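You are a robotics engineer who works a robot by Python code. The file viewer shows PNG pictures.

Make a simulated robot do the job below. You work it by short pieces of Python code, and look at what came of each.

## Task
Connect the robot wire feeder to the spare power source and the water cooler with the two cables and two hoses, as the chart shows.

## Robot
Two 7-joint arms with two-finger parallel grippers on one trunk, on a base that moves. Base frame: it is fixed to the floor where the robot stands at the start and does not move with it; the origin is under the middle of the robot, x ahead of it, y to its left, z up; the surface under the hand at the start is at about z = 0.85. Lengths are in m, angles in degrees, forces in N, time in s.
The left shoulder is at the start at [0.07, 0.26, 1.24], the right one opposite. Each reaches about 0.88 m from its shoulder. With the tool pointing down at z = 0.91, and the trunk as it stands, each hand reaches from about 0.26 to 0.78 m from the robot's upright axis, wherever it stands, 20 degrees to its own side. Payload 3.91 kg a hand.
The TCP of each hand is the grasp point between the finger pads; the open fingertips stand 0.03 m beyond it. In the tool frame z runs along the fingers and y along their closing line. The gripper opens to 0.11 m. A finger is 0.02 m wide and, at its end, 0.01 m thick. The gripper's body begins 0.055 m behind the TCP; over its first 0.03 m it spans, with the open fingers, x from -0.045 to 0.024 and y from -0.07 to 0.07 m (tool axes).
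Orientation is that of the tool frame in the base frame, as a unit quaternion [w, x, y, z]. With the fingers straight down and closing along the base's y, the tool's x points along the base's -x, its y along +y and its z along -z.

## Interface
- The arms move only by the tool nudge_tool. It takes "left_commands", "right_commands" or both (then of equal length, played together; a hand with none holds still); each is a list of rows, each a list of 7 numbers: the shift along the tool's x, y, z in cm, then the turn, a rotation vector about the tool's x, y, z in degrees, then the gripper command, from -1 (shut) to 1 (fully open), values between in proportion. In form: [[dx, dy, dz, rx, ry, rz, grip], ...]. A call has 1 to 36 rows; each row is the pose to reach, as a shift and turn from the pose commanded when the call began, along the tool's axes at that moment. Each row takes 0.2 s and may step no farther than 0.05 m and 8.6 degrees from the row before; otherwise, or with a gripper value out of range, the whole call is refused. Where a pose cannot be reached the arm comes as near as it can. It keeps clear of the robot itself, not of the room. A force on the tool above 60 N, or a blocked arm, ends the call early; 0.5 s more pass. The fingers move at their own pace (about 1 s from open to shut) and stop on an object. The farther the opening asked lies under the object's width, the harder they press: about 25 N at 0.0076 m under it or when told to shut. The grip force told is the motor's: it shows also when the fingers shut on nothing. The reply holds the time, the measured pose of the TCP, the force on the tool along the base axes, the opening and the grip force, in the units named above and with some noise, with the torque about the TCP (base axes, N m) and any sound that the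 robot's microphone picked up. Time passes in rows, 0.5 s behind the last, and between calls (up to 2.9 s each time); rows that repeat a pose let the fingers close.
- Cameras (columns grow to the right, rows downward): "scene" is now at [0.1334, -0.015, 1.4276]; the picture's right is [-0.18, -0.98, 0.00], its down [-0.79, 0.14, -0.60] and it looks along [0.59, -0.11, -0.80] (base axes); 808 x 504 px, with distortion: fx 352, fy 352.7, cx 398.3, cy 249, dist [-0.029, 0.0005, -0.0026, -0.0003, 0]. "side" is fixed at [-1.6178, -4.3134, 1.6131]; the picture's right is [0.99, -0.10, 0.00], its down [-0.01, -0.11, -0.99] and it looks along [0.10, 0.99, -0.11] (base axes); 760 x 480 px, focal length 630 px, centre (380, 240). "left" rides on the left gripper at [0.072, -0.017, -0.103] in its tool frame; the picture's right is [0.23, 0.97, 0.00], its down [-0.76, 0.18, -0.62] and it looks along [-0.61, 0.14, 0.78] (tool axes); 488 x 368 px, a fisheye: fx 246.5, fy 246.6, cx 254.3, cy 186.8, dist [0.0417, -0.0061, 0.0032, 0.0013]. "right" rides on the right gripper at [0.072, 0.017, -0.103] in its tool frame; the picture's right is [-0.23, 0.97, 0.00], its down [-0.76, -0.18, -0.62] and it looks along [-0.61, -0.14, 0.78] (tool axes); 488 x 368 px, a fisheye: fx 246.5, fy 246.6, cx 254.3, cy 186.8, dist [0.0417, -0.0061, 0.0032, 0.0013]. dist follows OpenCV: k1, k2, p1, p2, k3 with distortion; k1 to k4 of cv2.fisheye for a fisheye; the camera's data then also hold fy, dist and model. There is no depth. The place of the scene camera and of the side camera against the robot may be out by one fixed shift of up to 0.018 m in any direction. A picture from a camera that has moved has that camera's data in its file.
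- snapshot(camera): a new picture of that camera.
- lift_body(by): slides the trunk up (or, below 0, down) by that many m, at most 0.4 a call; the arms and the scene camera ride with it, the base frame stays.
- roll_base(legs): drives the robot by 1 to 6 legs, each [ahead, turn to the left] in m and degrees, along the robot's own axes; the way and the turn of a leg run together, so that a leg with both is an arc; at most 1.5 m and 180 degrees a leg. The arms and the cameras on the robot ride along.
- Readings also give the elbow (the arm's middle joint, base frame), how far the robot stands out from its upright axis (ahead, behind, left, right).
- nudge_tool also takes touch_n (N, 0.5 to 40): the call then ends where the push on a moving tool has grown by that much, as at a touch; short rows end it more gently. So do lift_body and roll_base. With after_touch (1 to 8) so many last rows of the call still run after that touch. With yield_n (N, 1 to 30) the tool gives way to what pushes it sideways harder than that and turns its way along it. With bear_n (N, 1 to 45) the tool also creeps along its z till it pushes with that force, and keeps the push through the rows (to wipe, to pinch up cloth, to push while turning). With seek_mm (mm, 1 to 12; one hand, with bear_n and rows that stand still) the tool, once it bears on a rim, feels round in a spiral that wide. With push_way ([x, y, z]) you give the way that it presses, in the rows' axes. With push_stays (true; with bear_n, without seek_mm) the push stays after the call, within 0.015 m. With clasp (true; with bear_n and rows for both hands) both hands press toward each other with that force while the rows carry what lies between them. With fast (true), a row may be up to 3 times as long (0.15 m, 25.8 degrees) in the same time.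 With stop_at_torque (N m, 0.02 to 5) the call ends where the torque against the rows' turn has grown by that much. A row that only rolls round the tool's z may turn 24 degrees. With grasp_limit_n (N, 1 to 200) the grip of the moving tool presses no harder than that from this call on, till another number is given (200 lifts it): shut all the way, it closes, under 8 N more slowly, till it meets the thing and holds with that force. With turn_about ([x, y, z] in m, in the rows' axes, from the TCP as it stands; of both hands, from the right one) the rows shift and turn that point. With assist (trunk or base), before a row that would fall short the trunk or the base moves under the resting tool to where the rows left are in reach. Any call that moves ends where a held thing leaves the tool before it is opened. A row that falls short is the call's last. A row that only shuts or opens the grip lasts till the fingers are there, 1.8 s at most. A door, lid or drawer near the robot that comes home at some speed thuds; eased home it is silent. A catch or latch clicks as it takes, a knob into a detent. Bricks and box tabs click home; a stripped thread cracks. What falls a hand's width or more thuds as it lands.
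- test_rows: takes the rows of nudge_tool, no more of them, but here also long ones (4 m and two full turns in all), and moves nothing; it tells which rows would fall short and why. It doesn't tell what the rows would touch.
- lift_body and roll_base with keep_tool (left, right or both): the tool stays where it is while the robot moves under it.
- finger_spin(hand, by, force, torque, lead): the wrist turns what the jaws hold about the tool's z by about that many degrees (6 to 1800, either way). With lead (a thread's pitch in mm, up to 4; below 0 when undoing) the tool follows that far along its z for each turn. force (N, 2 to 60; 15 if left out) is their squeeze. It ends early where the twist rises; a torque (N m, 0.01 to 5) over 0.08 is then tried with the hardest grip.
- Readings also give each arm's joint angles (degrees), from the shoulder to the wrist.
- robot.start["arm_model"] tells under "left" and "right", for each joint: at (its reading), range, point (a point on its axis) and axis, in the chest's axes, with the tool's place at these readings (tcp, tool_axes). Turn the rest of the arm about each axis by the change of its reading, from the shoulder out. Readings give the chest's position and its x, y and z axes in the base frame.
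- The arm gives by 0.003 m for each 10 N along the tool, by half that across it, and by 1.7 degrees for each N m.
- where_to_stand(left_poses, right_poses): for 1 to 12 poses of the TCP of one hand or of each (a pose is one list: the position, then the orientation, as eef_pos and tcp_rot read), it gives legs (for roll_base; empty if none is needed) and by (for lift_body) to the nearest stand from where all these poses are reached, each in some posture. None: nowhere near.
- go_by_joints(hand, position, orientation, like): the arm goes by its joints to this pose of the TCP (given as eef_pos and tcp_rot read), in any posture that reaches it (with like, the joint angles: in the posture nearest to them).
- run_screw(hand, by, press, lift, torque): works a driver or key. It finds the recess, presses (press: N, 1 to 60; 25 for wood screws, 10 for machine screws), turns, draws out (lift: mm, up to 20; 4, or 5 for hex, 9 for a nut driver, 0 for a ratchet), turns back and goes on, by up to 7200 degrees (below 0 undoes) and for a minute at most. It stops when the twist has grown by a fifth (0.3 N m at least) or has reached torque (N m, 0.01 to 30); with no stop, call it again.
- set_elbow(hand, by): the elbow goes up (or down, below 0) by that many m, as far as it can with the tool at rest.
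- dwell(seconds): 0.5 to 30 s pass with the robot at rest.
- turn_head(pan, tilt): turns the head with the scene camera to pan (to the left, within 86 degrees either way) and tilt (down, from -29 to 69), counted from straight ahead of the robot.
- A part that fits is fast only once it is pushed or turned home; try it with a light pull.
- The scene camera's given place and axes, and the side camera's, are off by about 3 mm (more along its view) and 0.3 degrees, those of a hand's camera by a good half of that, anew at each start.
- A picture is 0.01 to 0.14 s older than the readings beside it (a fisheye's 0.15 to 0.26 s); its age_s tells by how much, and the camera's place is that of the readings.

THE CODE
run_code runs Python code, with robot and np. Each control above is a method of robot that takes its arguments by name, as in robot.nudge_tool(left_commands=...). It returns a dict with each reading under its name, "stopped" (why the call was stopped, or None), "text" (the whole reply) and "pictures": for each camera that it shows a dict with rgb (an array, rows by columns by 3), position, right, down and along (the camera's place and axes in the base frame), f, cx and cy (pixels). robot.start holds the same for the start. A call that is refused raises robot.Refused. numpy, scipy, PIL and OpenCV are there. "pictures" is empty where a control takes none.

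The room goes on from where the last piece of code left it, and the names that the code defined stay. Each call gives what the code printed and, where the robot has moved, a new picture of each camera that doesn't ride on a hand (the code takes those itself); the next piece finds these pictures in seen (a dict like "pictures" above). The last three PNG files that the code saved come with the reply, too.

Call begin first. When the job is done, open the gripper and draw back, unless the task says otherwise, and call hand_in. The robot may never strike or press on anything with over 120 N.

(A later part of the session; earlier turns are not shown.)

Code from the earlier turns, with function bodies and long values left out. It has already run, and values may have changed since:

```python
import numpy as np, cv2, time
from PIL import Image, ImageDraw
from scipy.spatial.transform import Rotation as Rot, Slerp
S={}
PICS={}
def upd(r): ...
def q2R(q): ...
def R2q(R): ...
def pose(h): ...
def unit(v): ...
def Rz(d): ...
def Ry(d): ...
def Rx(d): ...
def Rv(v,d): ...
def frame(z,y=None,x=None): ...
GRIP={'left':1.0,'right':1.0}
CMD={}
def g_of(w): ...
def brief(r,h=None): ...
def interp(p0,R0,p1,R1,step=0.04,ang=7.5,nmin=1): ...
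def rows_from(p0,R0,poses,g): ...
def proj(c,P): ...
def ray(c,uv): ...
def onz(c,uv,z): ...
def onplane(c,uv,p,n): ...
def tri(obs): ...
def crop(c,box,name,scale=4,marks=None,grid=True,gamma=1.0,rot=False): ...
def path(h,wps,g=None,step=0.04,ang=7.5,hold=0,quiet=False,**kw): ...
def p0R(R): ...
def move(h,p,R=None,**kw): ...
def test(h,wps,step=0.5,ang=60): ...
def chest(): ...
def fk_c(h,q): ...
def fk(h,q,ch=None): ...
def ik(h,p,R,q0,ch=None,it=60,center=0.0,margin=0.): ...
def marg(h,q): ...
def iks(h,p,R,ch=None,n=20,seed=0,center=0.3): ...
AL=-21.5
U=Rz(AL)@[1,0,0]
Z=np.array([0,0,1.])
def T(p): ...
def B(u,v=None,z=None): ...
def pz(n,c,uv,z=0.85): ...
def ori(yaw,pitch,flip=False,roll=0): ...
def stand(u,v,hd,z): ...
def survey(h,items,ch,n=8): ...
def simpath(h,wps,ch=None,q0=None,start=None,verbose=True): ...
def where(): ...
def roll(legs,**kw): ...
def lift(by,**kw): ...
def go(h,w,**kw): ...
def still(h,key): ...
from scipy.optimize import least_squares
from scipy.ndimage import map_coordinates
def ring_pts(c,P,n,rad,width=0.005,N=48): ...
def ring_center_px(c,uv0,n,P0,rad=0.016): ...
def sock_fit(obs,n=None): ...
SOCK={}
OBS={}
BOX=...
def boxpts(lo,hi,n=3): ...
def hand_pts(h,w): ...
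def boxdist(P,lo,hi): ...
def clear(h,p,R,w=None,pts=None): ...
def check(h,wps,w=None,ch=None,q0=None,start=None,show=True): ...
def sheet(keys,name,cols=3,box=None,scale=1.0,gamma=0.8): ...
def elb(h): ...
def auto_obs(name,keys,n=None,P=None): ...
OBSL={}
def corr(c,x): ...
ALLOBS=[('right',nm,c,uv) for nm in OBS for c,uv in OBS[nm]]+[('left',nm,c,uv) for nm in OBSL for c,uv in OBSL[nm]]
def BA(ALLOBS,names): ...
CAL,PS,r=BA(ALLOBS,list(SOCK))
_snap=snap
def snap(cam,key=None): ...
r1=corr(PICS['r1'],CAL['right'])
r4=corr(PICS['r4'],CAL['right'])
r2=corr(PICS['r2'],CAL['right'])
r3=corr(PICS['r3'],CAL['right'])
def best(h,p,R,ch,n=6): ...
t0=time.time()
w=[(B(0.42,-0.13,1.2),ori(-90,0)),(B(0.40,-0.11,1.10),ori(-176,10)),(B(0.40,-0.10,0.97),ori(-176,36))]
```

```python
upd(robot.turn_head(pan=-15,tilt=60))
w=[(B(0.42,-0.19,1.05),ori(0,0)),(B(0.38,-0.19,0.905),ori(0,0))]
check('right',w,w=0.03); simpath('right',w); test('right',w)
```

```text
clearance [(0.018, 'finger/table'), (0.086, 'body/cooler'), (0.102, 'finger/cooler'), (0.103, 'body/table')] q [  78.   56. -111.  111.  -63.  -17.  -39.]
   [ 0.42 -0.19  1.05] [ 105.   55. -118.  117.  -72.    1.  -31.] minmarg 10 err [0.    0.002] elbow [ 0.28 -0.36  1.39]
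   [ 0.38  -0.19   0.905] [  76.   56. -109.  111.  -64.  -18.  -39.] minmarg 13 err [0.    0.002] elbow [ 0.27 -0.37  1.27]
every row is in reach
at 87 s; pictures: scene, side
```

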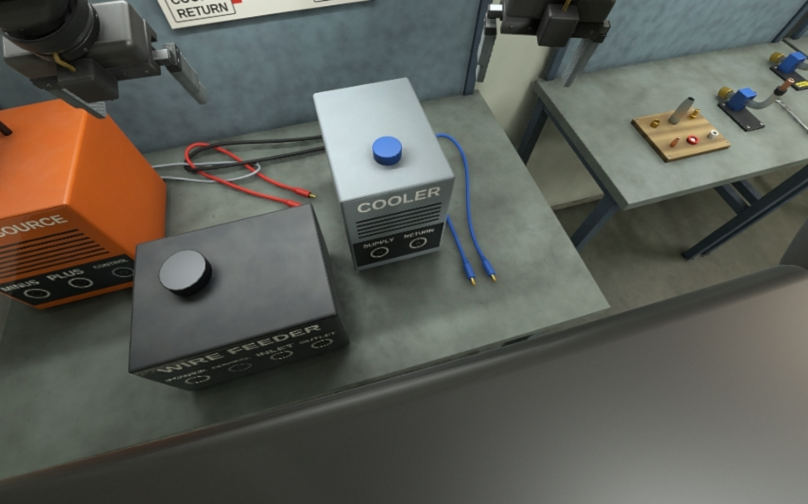

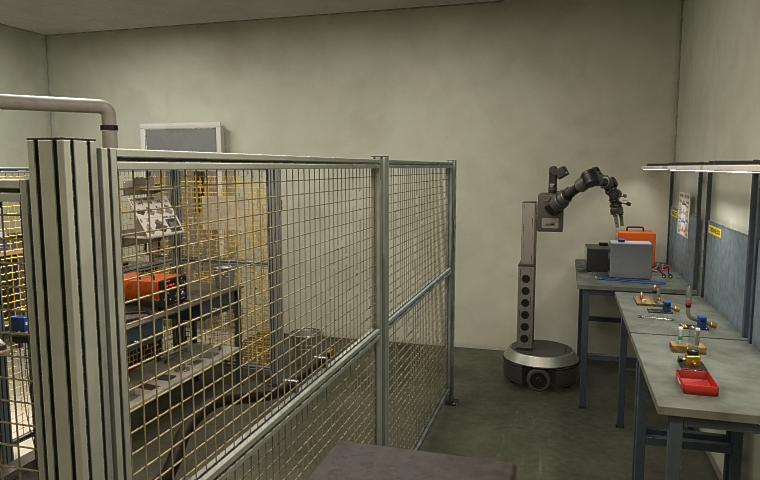

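```python
go('right',[(B(0.42,-0.19,1.05),ori(0,0)),(B(0.38,-0.19,0.905),ori(0,0))],g=g_of(0.03))
r=move('right',B(0.38,-0.19,0.875),step=0.002,touch_n=3)
r=upd(robot.dwell(seconds=0.5)); brief(r,'right')
CMD['right']=None
go('right',[(B(0.38,-0.19,0.93),ori(0,0)),(B(0.40,-0.19,0.905),ori(0,36))])
r=move('right',B(0.40,-0.19,0.875),step=0.002,touch_n=3)
r=upd(robot.dwell(seconds=0.5)); brief(r,'right')
CMD['right']=None
go('right',[(B(0.40,-0.19,0.93),ori(0,36))])
```

```text
t=89.5 stopped=None
  right p=[0.2836, -0.3159, 0.9064] q=[-0.003, 0.982, -0.187, 0.001] F=[0.3, 0.2, 0.1] T=[0.03, 0.0, -0.05] open=0.0297 gf=0.1 j=[85.9, 53.6, -124.2, 112.2, -55.2, -15.4, -37.2]
  >> right joints allow a turn about the tool's z of: [210.0, -140.0]
t=93.0 stopped=stopped in row 15 (right hand): the force on the tool changed by as much as was asked; the commanded pose now lies on the row's line, as far along as the tool got
  right p=[0.2847, -0.3166, 0.8796] q=[-0.003, 0.982, -0.187, 0.0] F=[0.1, -0.1, 0.7] T=[0.01, 0.01, -0.02] open=0.0298 gf=0.0 j=[82.1, 52.4, -124.2, 108.8, -52.1, -16.5, -39.6]
  >> right joints allow a turn about the tool's z of: [210.0, -130.0] | stopped in row 15 (right hand): the force on the tool changed by as much as was asked; the commanded pose now lies on the row's line, as far along as the tool got
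t=93.5 stopped=None
  right p=[0.2847, -0.3166, 0.8796] q=[-0.003, 0.982, -0.187, 0.0] F=[-0.2, 0.8, 0.8] T=[0.0, 0.0, -0.03] open=0.0298 gf=0.2 j=[82.1, 52.4, -124.2, 108.8, -52.1, -16.5, -39.6]
t=95.8 stopped=None
  right p=[0.3007, -0.3219, 0.9048] q=[0.059, 0.935, -0.174, 0.304] F=[-0.1, 1.0, -0.7] T=[0.04, -0.02, 0.0] open=0.0298 gf=0.0 j=[66.9, 67.5, -122.4, 122.7, -0.3, -51.0, -79.6]
  >> right joints allow a turn about the tool's z of: [250.0, -90.0]
t=99.2 stopped=stopped in row 15 (right hand): the force on the tool changed by as much as was asked; the commanded pose now lies on the row's line, as far along as the tool got
  right p=[0.302, -0.3222, 0.8808] q=[0.058, 0.935, -0.175, 0.304] F=[0.1, 0.2, 1.1] T=[0.02, 0.01, 0.02] open=0.0298 gf=0.1 j=[62.9, 65.3, -122.4, 118.8, 5.1, -49.6, -82.7]
  >> right joints allow a turn about the tool's z of: [260.0, -90.0] | stopped in row 15 (right hand): the force on the tool changed by as much as was asked; the commanded pose now lies on the row's line, as far along as the tool got
t=99.8 stopped=None
  right p=[0.3022, -0.3224, 0.8808] q=[0.059, 0.935, -0.174, 0.304] F=[0.7, -0.5, 0.3] T=[0.01, 0.02, 0.03] open=0.0298 gf=0.0 j=[63.0, 65.3, -122.4, 118.8, 5.1, -49.7, -82.6]
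t=100.6 stopped=None
  right p=[0.3017, -0.3231, 0.9288] q=[0.06, 0.934, -0.178, 0.305] F=[1.1, -0.5, 0.5] T=[-0.01, -0.02, 0.01] open=0.0298 gf=0.0 j=[69.5, 69.5, -120.0, 125.9, -7.8, -52.0, -75.0]
  >> right joints allow a turn about the tool's z of: [250.0, -100.0]
at 101 s; pictures: scene, side
```

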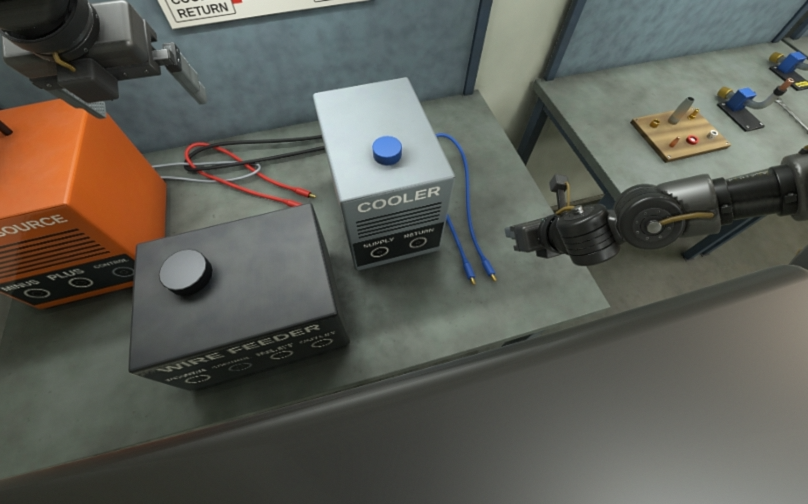

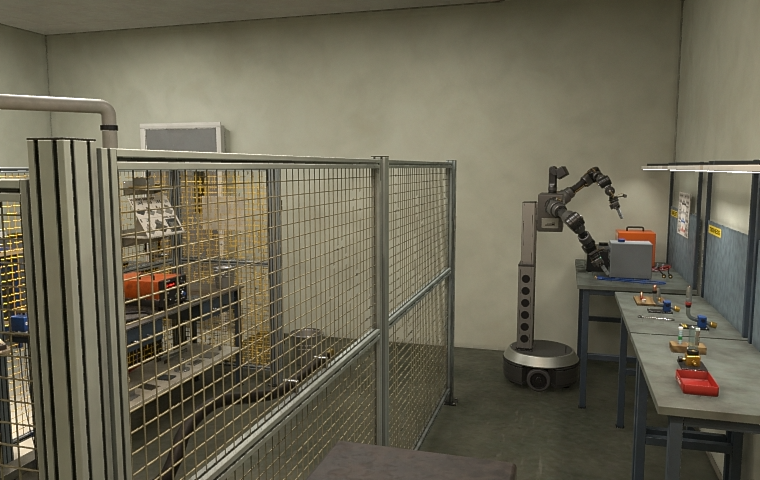

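```python
ZT=0.850; BOX['table']=([0.212,-0.33,0.80],[0.93,0.87,ZT])
def fine(h,p,R,n=2,tol=0.0004,g=None,**kw):
    for i in range(n):
        pm,Rm=pose(h)
        if np.linalg.norm(pm-p)<tol and np.degrees(Rot.from_matrix(Rm.T@R).magnitude())<0.3: break
        CMD[h]=None; r=path(h,[(p,R)],hold=1,quiet=True,g=g,**kw)
        if r['stopped']: brief(r,h); break
    CMD[h]=None
    pm,Rm=pose(h); print('fine err mm',(T(pm-p)*1000).round(1),'deg %.2f'%np.degrees(Rot.from_matrix(Rm.T@R).magnitude()),'F',T(S[h+'_wrist_force']).round(1))
def grip(h,w,n=1,**kw):
    g=-1.0 if w<=0 else g_of(w)
    r=upd(robot.nudge_tool(**{h+'_commands':[[0,0,0,0,0,0,g]]*n},**kw)); GRIP[h]=g; brief(r,h); return r
w=[(B(0.375,-0.16,0.93),ori(0,0)),(B(0.374,-0.074,0.915),ori(-4,0))]
check('right',w,w=0.032); go('right',w,g=g_of(0.032))
c=still('right','g1'); crop(c,(160,0,360,240),'a.png',4,marks=proj(c,[B(0.3564,-0.0725,0.858),B(0.392,-0.0751,0.858),B(0.3395,-0.0707,0.858)]))
```

```text
clearance [(0.017, 'fore/cooler'), (0.017, 'wrist/cooler'), (0.024, 'body/cooler'), (0.035, 'finger/table')] q [  77.   40. -109.  118.  -70.  -21.  -11.]
t=102.8 stopped=None
  right p=[0.3211, -0.2052, 0.9143] q=[0.001, 0.975, -0.221, 0.0] F=[0.1, -0.1, 0.1] T=[0.02, 0.02, -0.03] open=0.0318 gf=0.1 j=[84.2, 37.4, -120.1, 119.1, -62.0, -19.8, -9.5]
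  >> right joints allow a turn about the tool's z of: [180.0, -160.0]
at 103 s; pictures: scene, side, a.png
```

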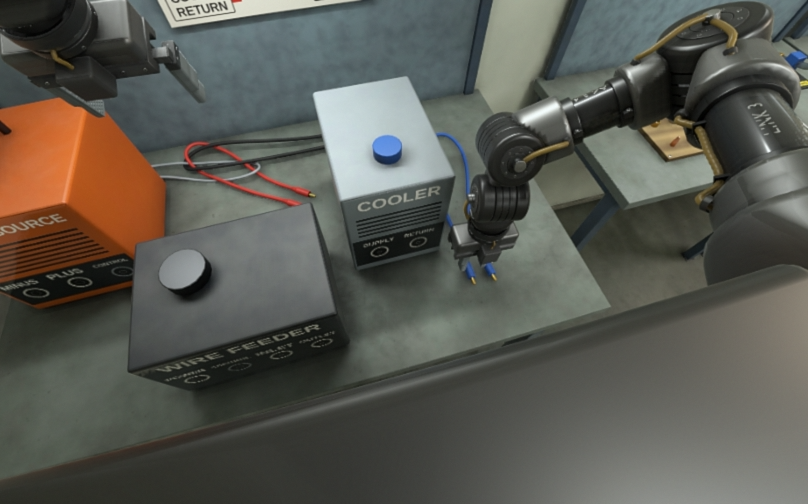

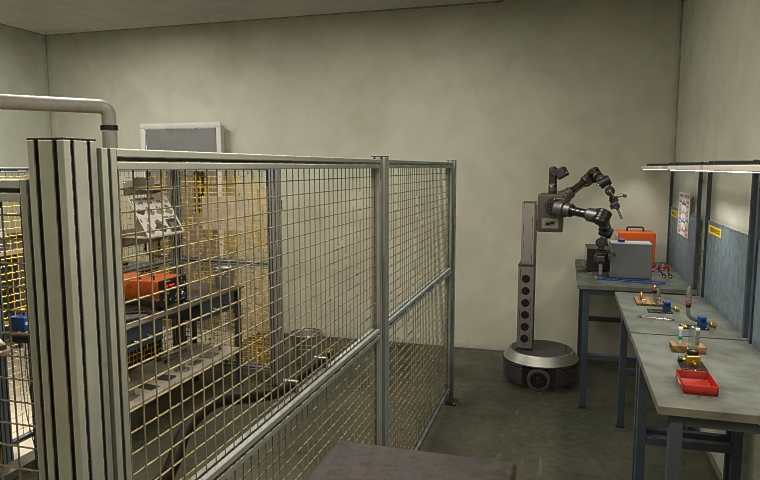

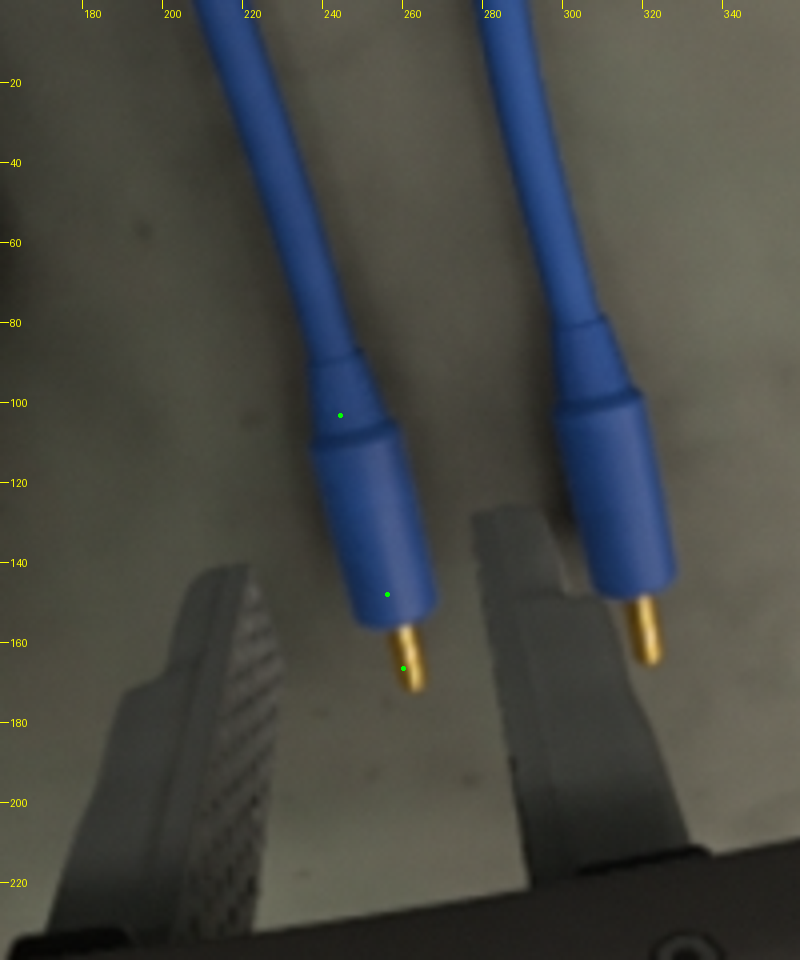

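```python
def basis(d):
    d=unit(d); a=np.cross(d,Z) if abs(d[2])<0.9 else np.cross(d,U); a=unit(a); return a,np.cross(a,d)
def outline(c,F,d,dim,parts=('side','pin','tip','front')):
    """points on silhouette: list of (P3d, Pout3d, tag)"""
    L,r,l,rp=dim; d=unit(d); C=c['position']; out=[]
    def sil(P,rad):
        w=C-P; w=w-d*(w@d); D=np.linalg.norm(w); w/=D; s=np.cross(d,w); ca=rad/D; sa=np.sqrt(1-ca*ca)
        return [(ca*w+sg*sa*s) for sg in(1,-1)],w,s
    for t in np.linspace(0.003,L-0.003,10):
        P=F-d*t
        for n in sil(P,r)[0]: out.append((P+n*r,P+n*(r+0.001),'side'))
    front_vis=(C-F)@d>0
    w=sil(F,r)[1]; s=np.cross(d,w)
    hid=0 if front_vis else (r-rp)*abs(unit(C-F)@d)/np.sqrt(1-(unit(C-F)@d)**2)
    for t in np.linspace(min(hid+0.002,l-0.005),l-0.003,6):
        P=F+d*t
        for n in sil(P,rp)[0]: out.append((P+n*rp,P+n*(rp+0.001),'pin'))
    Pt=F+d*(l-rp); e=unit(Pt-C); n=unit(d-e*(d@e))
    out+= [(Pt+n*rp,Pt+n*(rp+0.001),'tip')]*3
    for a in (-60,-45,45,60):
        n=(np.cos(np.radians(a))*w*(-1 if front_vis else 1)+np.sin(np.radians(a))*s)
        out.append((F+n*(r-0.0005),F+n*(r-0.0005)+d*0.001,'front'))
    return [o for o in out if o[2] in parts]
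def edge_obs(c,ol,rng,col=None,skip=None):
    im=c.get('lab')
    if im is None: im=c['lab']=cv2.GaussianBlur(cv2.cvtColor(c['rgb'],cv2.COLOR_RGB2LAB).astype(np.float32),(0,0),0.6)*np.array([0.5,1,1],np.float32)
    res=[]
    ts=np.arange(-rng-1.5,rng+1.51,0.25)
    for i,(P,Po,tag) in enumerate(ol):
        uv=proj(c,P); n=unit(proj(c,Po)-uv); q=uv+ts[:,None]*n
        if skip is not None and skip(uv,tag): continue
        if (q<1).any() or (q[:,0]>im.shape[1]-2).any() or (q[:,1]>im.shape[0]-2).any(): continue
        v=np.stack([map_coordinates(im[...,k],[q[:,1],q[:,0]],order=1) for k in range(3)],1)
        if tag in('pin','tip'): f=v[:,2]
        elif col=='blue': f=-v[:,2]
        elif col=='red': f=v[:,1]
        elif col=='black': f=-v[:,0]
        elif col=='grey': f=v[:,0]-2*v[:,2]
        g=f[:-6]-f[6:]; tt=(ts[:-6]+ts[6:])/2
        k=(g*np.exp(-0.5*(tt/(rng*1.2))**2)).argmax()
        if g[k]<3 or k in(0,len(g)-1): continue
        res.append((i,uv+tt[k]*n,n))
    return res
def fit_plug(cs,F,d,dim,col,free='xyzhe',fit_dim=False,rngs=(6,4,2.5,2),parts=('side','pin','tip','front'),skip=None,prior=None,show=True):
    F=np.array(F,float); d=unit(d); dim=np.array(dim,float)
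    for rng in rngs:
        obs=[edge_obs(c,outline(c,F,d,dim,parts),rng,col,skip) for c in cs]
        a,b=basis(d)
        def un(x):
            F2=F+np.array([x[0],x[1],x[2]*('z' in free)])/1000
            d2=unit(d+np.radians(x[3])*a+np.radians(x[4])*b*('e' in free))
            dm=dim+(np.r_[0,x[5:8]]/1000 if fit_dim else 0); return F2,d2,dm
        def res(x):
            F2,d2,dm=un(x); r=[]
            for c,o in zip(cs,obs):
                ol=outline(c,F2,d2,dm,parts); UV=proj(c,[p[0] for p in ol])
                r+=[(UV[i]-uv)@n for i,uv,n in o]
            return np.r_[r,x*0.02,prior(F2,d2) if prior else []]
        f=least_squares(res,np.zeros(8),loss='soft_l1',f_scale=0.5); F,d,dim=un(f.x)
    n=sum(len(o) for o in obs)
    dt=T(d)
    if show: print('F',T(F),'head %.1f elev %.1f'%(np.degrees(np.arctan2(dt[1],dt[0])),np.degrees(np.arcsin(dt[2]))),'dim',dim,'n',n,'med %.2f'%np.median(np.abs(f.fun[:n])))
    return F,d,dim
def plug_marks(c,F,d,dim):
    m=[p[0] for p in outline(c,F,d,dim)]; a,b=basis(d)
    m+=[F-d*dim[0]+dim[1]*(np.cos(t)*a+np.sin(t)*b) for t in np.linspace(0,2*np.pi,12,endpoint=False)]
    return proj(c,m)
def show_plug(c,F,d,dim,name=None,half=55,scale=6,gamma=0.8):
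    uv=proj(c,F-d*0.008); return crop(c,(uv[0]-half,uv[1]-half,uv[0]+half,uv[1]+half),name,scale,marks=plug_marks(c,F,d,dim),gamma=gamma)
def hcat(ims,name):
    M=Image.new('RGB',(sum(i.size[0] for i in ims),max(i.size[1] for i in ims))); x=0
    for I in ims: M.paste(I,(x,0)); x+=I.size[0]
    M.save(name)
def hd(h,e=0): return Rz(AL+h)@np.array([np.cos(np.radians(e)),0,np.sin(np.radians(e))])
w=[(B(0.35,-0.13,0.925),ori(25,25))]
check('right',w,w=0.032); go('right',w,quiet=True); c2=still('right','g2')
DIM={'blue':np.array([0.035,0.008,0.017,0.0025])}
F1,d1,dm=fit_plug([PICS['g1'],c2],B(0.353,-0.074,0.858),hd(176),DIM['blue'],'blue',fit_dim=True)
hcat([show_plug(c,F1,d1,dm) for c in (PICS['g1'],c2)],'a.png')
```

```text
clearance [(0.035, 'wrist/cooler'), (0.036, 'finger/table'), (0.039, 'body/cooler'), (0.039, 'fore/cooler')] q [ 59.  68. -99. 131. -38. -42. -77.]
F [ 0.3529 -0.0734  0.8592] head 176.1 elev 4.9 dim [0.035  0.0081 0.017  0.0025] n 78 med 0.01
at 105 s; pictures: scene, side, a.png
```

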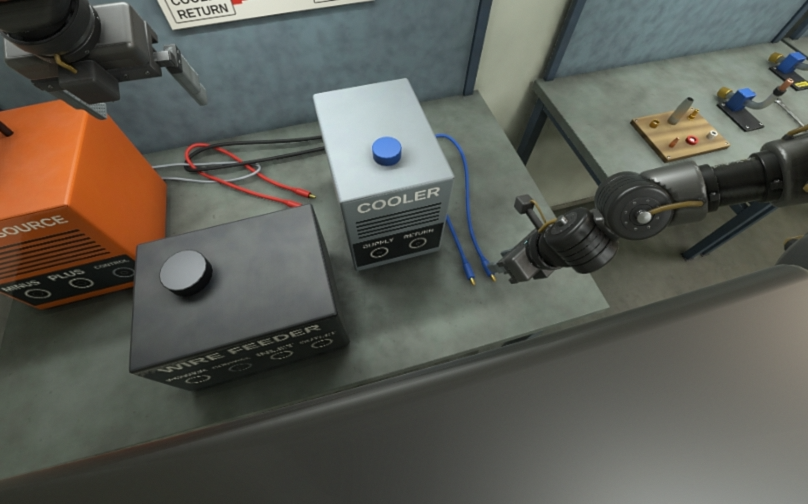

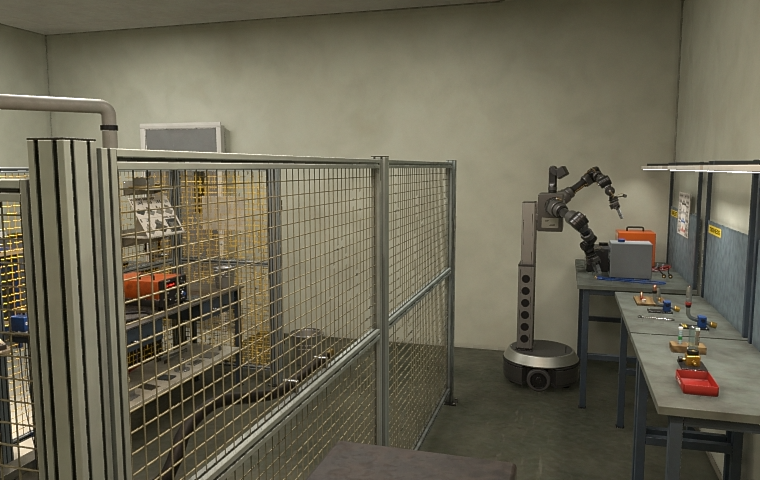

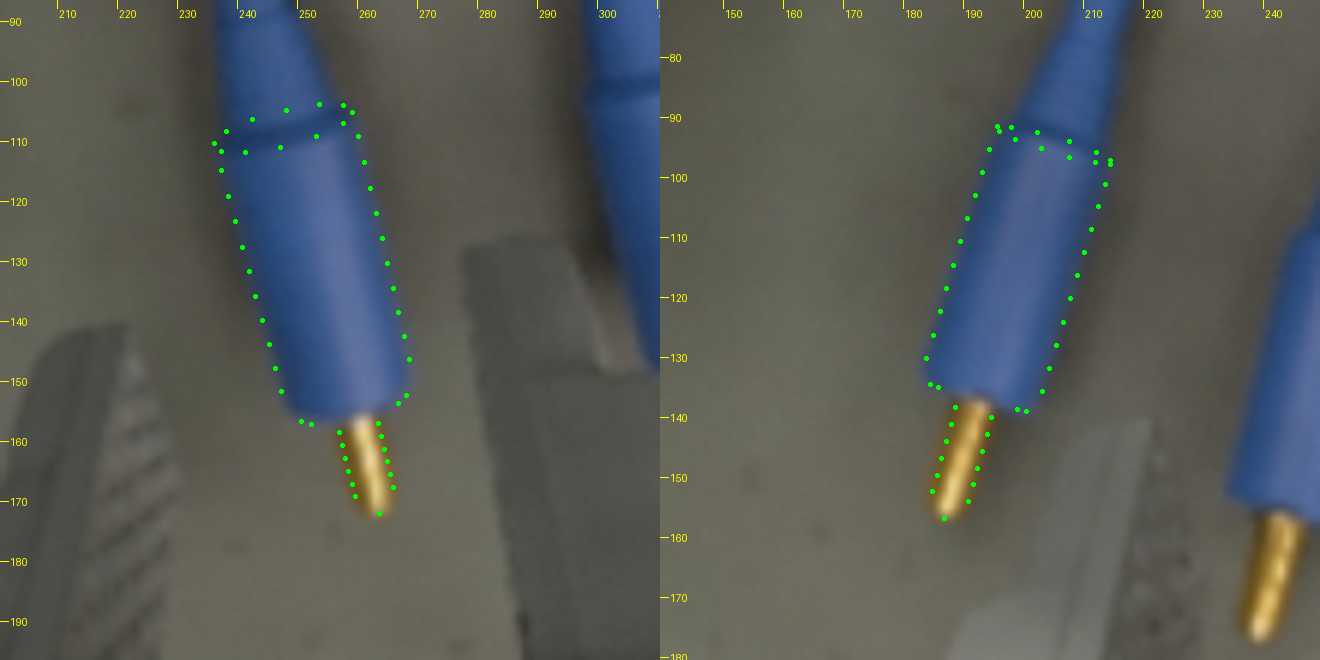

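```python
def edge_obs(c,ol,rng,col=None,skip=None):
    im=c.get('lab')
    if im is None: im=c['lab']=cv2.GaussianBlur(cv2.cvtColor(c['rgb'].astype(np.float32)/255,cv2.COLOR_RGB2LAB),(0,0),0.5)
    res=[]
    ts=np.arange(-rng-2,rng+2.01,0.25)
    for i,(P,Po,tag) in enumerate(ol):
        uv=proj(c,P); n=unit(proj(c,Po)-uv); q=uv+ts[:,None]*n
        if skip is not None and skip(uv,tag): continue
        if (q<1).any() or (q[:,0]>im.shape[1]-2).any() or (q[:,1]>im.shape[0]-2).any(): continue
        v=np.stack([map_coordinates(im[...,k],[q[:,1],q[:,0]],order=1) for k in range(3)],1)
        if tag in('pin','tip'): f=v[:,2]
        elif col=='blue': f=-v[:,2]
        elif col=='red': f=v[:,1]
        elif col=='black': f=-v[:,0]
        elif col=='grey': f=v[:,0]-2*v[:,2]
        g=f[:-6]-f[6:]; tt=(ts[:-6]+ts[6:])/2
        k=(g*np.exp(-0.5*(tt/(rng*1.5))**2)).argmax()
        while 0<k<len(g)-1 and max(g[k-1],g[k+1])>g[k]: k+=1 if g[k+1]>g[k-1] else -1
        if g[k]<2.5 or k in(0,len(g)-1): continue
        a=k;b=k
        while a>0 and g[a-1]>0.6*g[k]: a-=1
        while b<len(g)-1 and g[b+1]>0.6*g[k]: b+=1
        w=g[a:b+1]-0.6*g[k]
        res.append((i,uv+(tt[a:b+1]@w/w.sum())*n,n))
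    return res
F1,d1,dm=fit_plug([PICS['g1'],c2],F1,d1,DIM['blue'],'blue',fit_dim=True)
F1,d1,dm=fit_plug([PICS['g1'],c2],F1,hd(176),dm,'blue',free='xyzh',fit_dim=True)
F2,d2,_=fit_plug([PICS['g1'],c2],B(0.3475,-0.117,0.858),hd(181),dm,'blue')
mid=F1-d1*0.0175; mid[2]=ZT+0.032
h1=np.degrees(np.arctan2(T(d1)[1],T(d1)[0]))
Rg=ori(h1-180,0)
w=[(mid+Z*0.03,Rg)]; check('right',w+[(mid,Rg)],w=0.032); go('right',w,quiet=True)
fine('right',mid+Z*0.02,Rg)
r=move('right',mid,Rg,step=0.005,touch_n=6)
grip('right',0)
c=still('right','g3'); crop(c,(160,0,360,240),'a.png',3)
```

```text
F [ 0.353  -0.0735  0.8593] head 176.0 elev 4.8 dim [0.035  0.0081 0.017  0.0025] n 78 med 0.11
F [ 0.3533 -0.0734  0.8591] head 175.1 elev 0.0 dim [0.035  0.008  0.0177 0.0025] n 78 med 0.19
F [ 0.3476 -0.1176  0.8605] head -179.6 elev 5.3 dim [0.035  0.008  0.0177 0.0025] n 78 med 0.17
clearance [(0.002, 'finger/table'), (0.02, 'fore/cooler'), (0.02, 'wrist/cooler'), (0.026, 'body/cooler')] q [  73.   40. -110.  114.  -66.  -24.  -15.]
fine err mm [ 1.6  1.6 -0.1] deg 0.51 F [-0.7  0.8  0.3]
t=110.5 stopped=None
  right p=[0.3176, -0.2056, 0.8825] q=[-0.001, 0.974, -0.226, 0.001] F=[0.1, 0.3, 0.3] T=[0.04, 0.02, 0.01] open=0.0318 gf=0.0 j=[79.8, 37.1, -120.7, 115.1, -58.8, -22.4, -12.9]
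  >> right joints allow a turn about the tool's z of: [190.0, -160.0]
t=111.3 stopped=None
  right p=[0.3191, -0.2063, 0.8809] q=[-0.001, 0.974, -0.226, 0.001] F=[-0.4, 0.1, 0.8] T=[-0.01, 0.04, -0.01] open=0.0144 gf=25.3 j=[79.8, 37.3, -120.7, 115.1, -58.7, -22.4, -13.1]
  >> right joints allow a turn about the tool's z of: [190.0, -160.0]
at 112 s; pictures: scene, side, a.png
```

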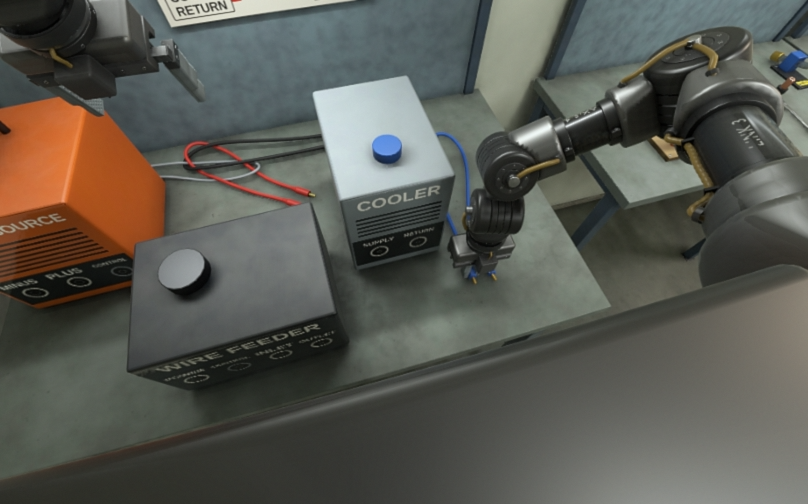

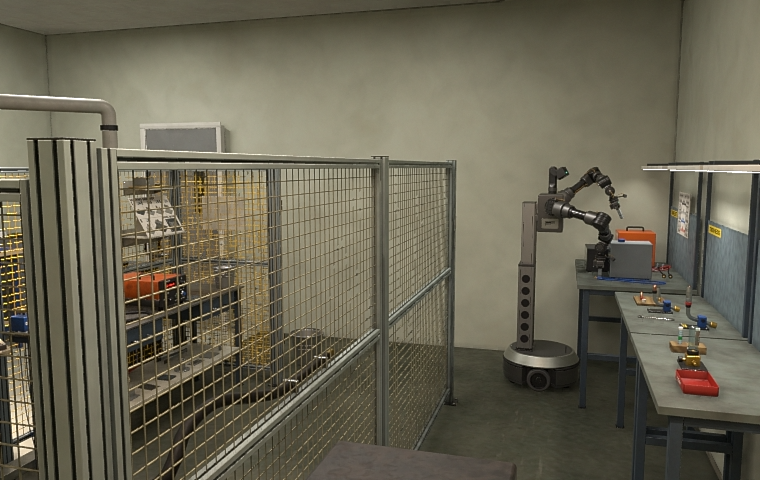

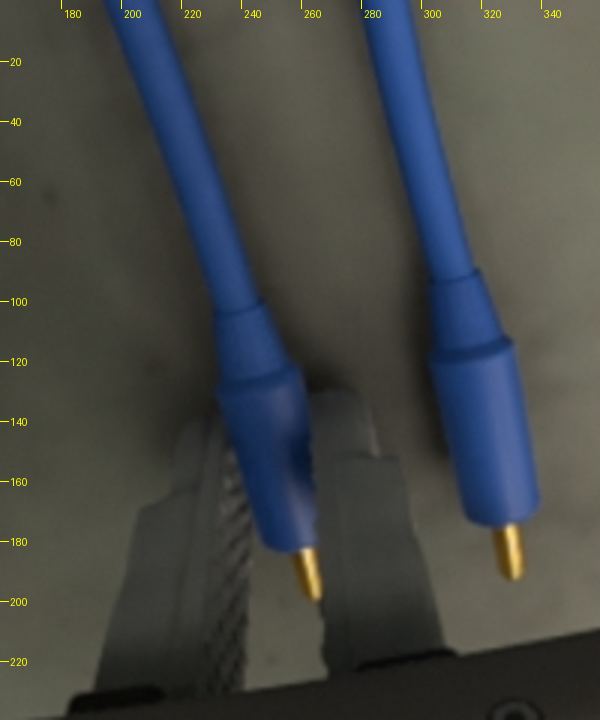

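```python
DIM['blue']=np.array([0.035,0.008,0.0172,0.0025])
def settle(t=1.0): return upd(robot.dwell(seconds=t))
def fine(h,p,R,n=2,tol=0.0005,g=None,**kw):
    settle(0.8)
    for i in range(n):
        pm,Rm=pose(h)
        if np.linalg.norm(pm-p)<tol and np.degrees(Rot.from_matrix(Rm.T@R).magnitude())<0.35: break
        CMD[h]=None; r=path(h,[(p,R)],hold=4,quiet=True,g=g,**kw)
        if r['stopped']: brief(r,h); break
    CMD[h]=None
    pm,Rm=pose(h); print('fine err mm',(T(pm-p)*1000).round(1),'deg %.2f'%np.degrees(Rot.from_matrix(Rm.T@R).magnitude()),'F',T(S[h+'_wrist_force']).round(1))
CMD['right']=None
p,R=pose('right')
w=[(p+Z*0.02,R),(B(0.32,-0.06,0.905),ori(-40,0)),(B(0.31,0.03,0.905),ori(-100,0)),(B(0.31,0.03,0.883),ori(-100,0))]
check('right',w,w=0.016); simpath('right',w)
go('right',w,step=0.015,ang=5)
settle(); c=snap('right','g4'); crop(c,None,'a.png',1.5)
grip('right',0.032)
p,R=pose('right'); CMD['right']=None; go('right',[(p+Z*0.04,R)],quiet=True)
c=still('right','g5'); crop(c,None,'b.png',1.5)
```

```text
clearance [(0.003, 'finger/table'), (0.019, 'fore/cooler'), (0.019, 'wrist/cooler'), (0.025, 'body/cooler')] q [  75.   20. -119.  123.  -68.  -30.  110.]
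   [ 0.373 -0.075  0.901] [  79.   39. -115.  118.  -65.  -22.  -12.] minmarg 19 err [0.    0.002] elbow [ 0.35 -0.29  1.27]
   [ 0.32  -0.06   0.905] [  76.   38. -114.  128.  -69.  -28.   35.] minmarg 15 err [0.    0.004] elbow [ 0.35 -0.28  1.25]
   [0.31  0.03  0.905] [  79.   19. -119.  127.  -69.  -28.  113.] minmarg 15 err [0.    0.005] elbow [ 0.41 -0.17  1.25]
   [0.31  0.03  0.883] [  75.   20. -119.  123.  -68.  -30.  110.] minmarg 16 err [0.    0.004] elbow [ 0.4  -0.17  1.23]
t=117.1 stopped=None
  right p=[0.2978, -0.0848, 0.8829] q=[0.001, -0.489, 0.872, 0.001] F=[-0.3, 0.4, -0.9] T=[0.04, 0.03, 0.04] open=0.0144 gf=25.3 j=[74.6, 19.9, -117.9, 122.8, -68.9, -29.7, 109.3]
  >> right joints allow a turn about the tool's z of: [60.0, -280.0]
t=120.4 stopped=None
  right p=[0.2976, -0.0843, 0.8831] q=[0.001, -0.489, 0.872, 0.0] F=[0.1, 0.3, -1.0] T=[0.02, -0.01, -0.01] open=0.0453 gf=0.1 j=[74.6, 19.9, -117.8, 122.9, -68.9, -29.7, 109.3]
  >> right joints allow a turn about the tool's z of: [60.0, -280.0]
at 122 s; pictures: scene, side, a.png, b.png
```

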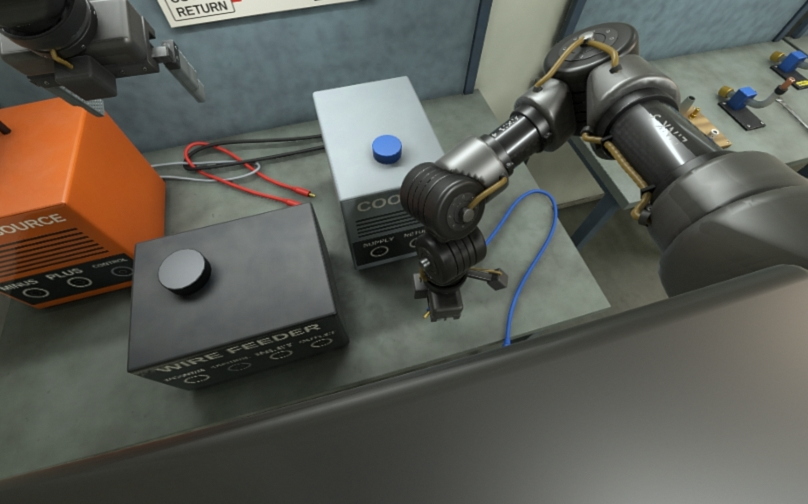

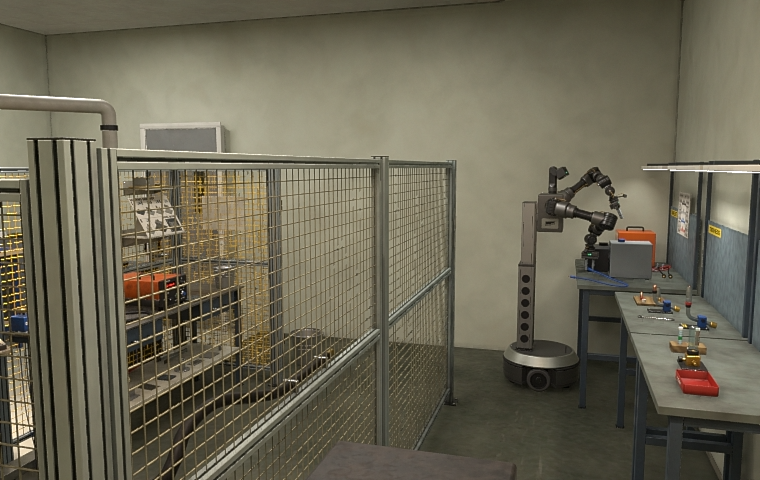

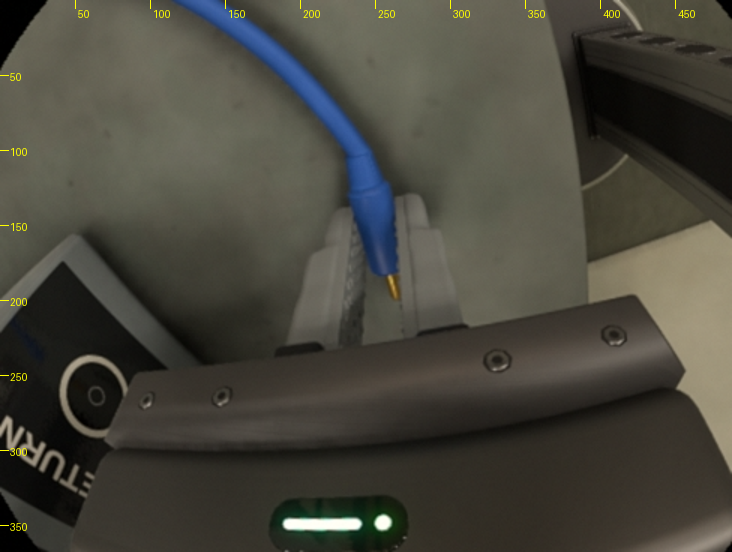

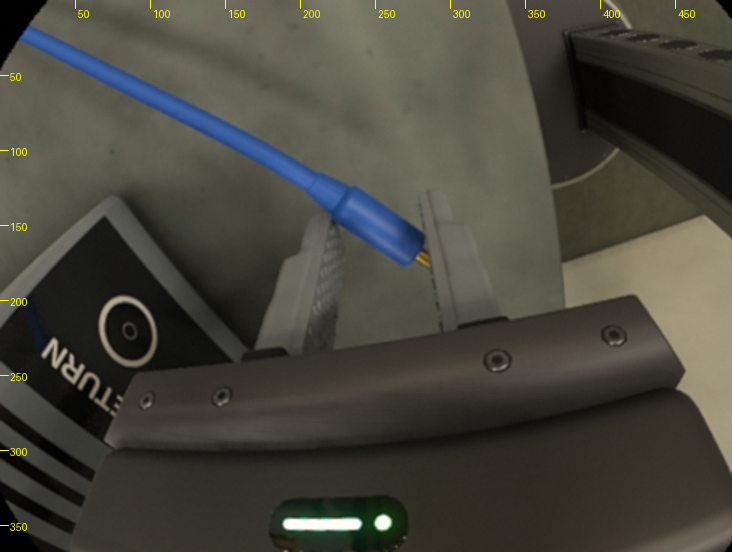

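```python
brief(S,'right')
w=[(B(0.32,0.0,1.0),ori(-90,0)),(B(0.30,-0.12,1.05),ori(-90,25))]
check('right',w); go('right',w)
c=still('right','g6'); crop(c,None,'a.png',2)
crop(seen['side'],(540,240,690,310),'b.png',6)
```

```text
t=122.2 stopped=None
  right p=[0.2966, -0.084, 0.9222] q=[0.002, -0.489, 0.872, 0.001] F=[0.9, -0.8, -1.0] T=[0.03, -0.01, -0.01] open=0.0329 gf=2.3 j=[79.4, 19.4, -115.9, 129.1, -72.5, -26.2, 116.2]
clearance [(0.047, 'body/cooler'), (0.067, 'wrist/cooler'), (0.069, 'finger/table'), (0.071, 'fore/cooler')] q [ 115.    9. -147.  144.  -60.   -9.  116.]
NOT MOVED: right hand would fall short: row 2 (row 2: joint 3, 4 at its end (1 is at the shoulder); short by 0.022 m and 4.0 degrees; the last pose is in reach with the trunk moved by 0.05 m; with assist the robot looks for a place from which the rows are in reach)
Traceback (most recent call last):
  File "code29", line 4, in <module>
    check('right',w); go('right',w)
                      ~~^^^^^^^^^^^
  File "code13", line 10, in go
    print('NOT MOVED:',t); raise RuntimeError('unreachable')
                           ^^^^^^^^^^^^^^^^^^^^^^^^^^^^^^^^^
RuntimeError: unreachable
at 122 s; pictures: scene, side
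```

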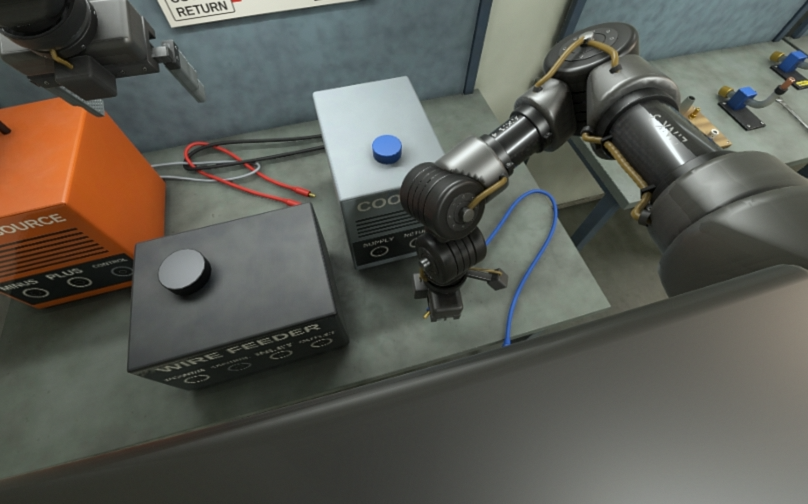

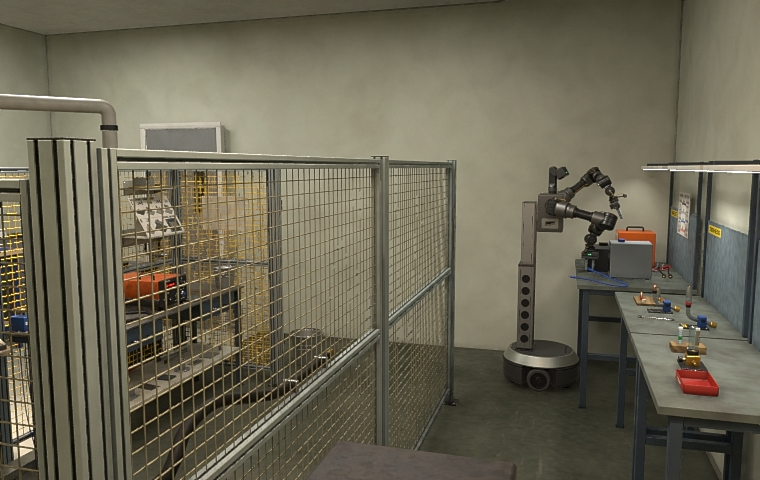

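```python
w=[(B(0.33,0.02,1.0),ori(-90,0)),(B(0.36,-0.03,1.05),ori(-30,10))]
check('right',w); go('right',w)
roll([[-0.15,0]])
upd(robot.turn_head(pan=-20,tilt=50))
c=still('right','g6'); crop(c,None,'a.png',1.5)
```

```text
clearance [(0.023, 'body/cooler'), (0.051, 'finger/cooler'), (0.06, 'wrist/cooler'), (0.065, 'cam/cooler')] q [ 107.   23. -122.  141.  -70.  -15.   51.]
t=123.5 stopped=stopped in row 5 (right hand): the held thing left the tool; the commanded pose is now the measured one
  right p=[0.3133, -0.1035, 0.9964] q=[0.0, -0.563, 0.826, -0.003] F=[-0.4, 0.5, -0.8] T=[-0.02, 0.0, 0.0] open=0.0321 gf=0.0 j=[91.4, 21.4, -115.5, 134.2, -70.8, -16.4, 108.2]
  >> right joints allow a turn about the tool's z of: [60.0, -280.0] | heard: thud | stopped in row 5 (right hand): the held thing left the tool; the commanded pose is now the measured one
t=125.5 stopped=None
  left p=[0.4842, 0.1928, 1.2686] q=[0.05, 0.951, -0.222, 0.209] F=[0.5, 0.2, -0.2] T=[0.01, 0.01, 0.01] open=0.1102 gf=0.0 j=[129.0, 25.0, -111.6, 117.2, -69.0, 4.4, -2.1]
  right p=[0.1795, -0.0461, 0.9954] q=[0.0, -0.564, 0.826, -0.001] F=[-0.2, 0.4, 1.3] T=[0.0, 0.03, -0.01] open=0.0321 gf=0.0 j=[91.5, 21.6, -115.4, 134.1, -70.7, -16.0, 107.8]
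stand [-0.1589  0.2074 -1.9   ] chest z 1.3476
at 127 s; pictures: scene, side, a.png
```

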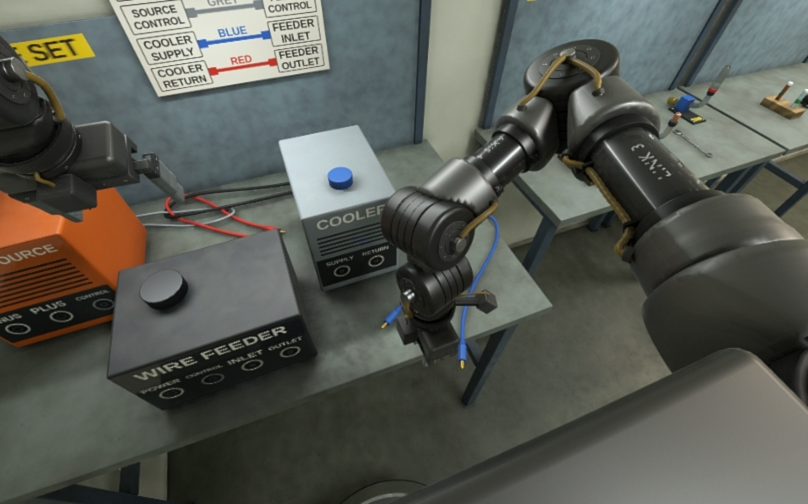

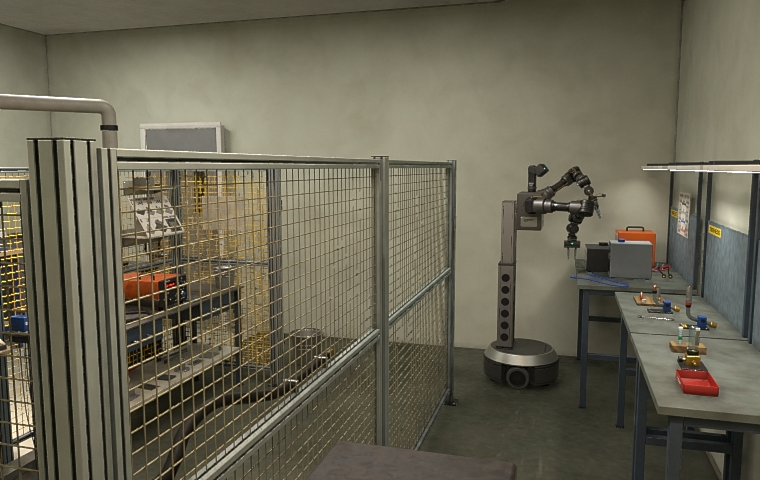

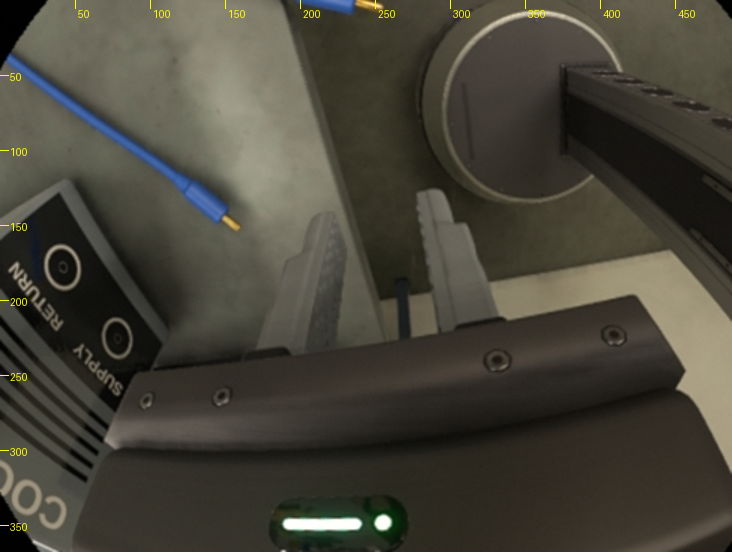

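```python
w=[(B(0.25,-0.03,1.05),ori(-40,10)),(B(0.33,-0.08,1.08),ori(0,40))]
check('right',w); go('right',w,g=1.0)
c=still('right','g7'); crop(c,None,'a.png',2)
```

```text
clearance [(0.083, 'finger/cooler'), (0.123, 'finger/table'), (0.13, 'body/cooler'), (0.142, 'body/feeder')] q [ 101.   42. -119.  135.  -67.  -49.   -3.]
t=131.1 stopped=None
  right p=[0.277, -0.1963, 1.0786] q=[0.061, 0.923, -0.177, 0.336] F=[-0.2, -0.5, 0.1] T=[0.0, 0.01, 0.0] open=0.1101 gf=0.1 j=[102.4, 41.6, -121.2, 135.1, -64.4, -48.9, -3.6]
  >> right joints allow a turn about the tool's z of: [170.0, -170.0]
at 132 s; pictures: scene, side, a.png
```

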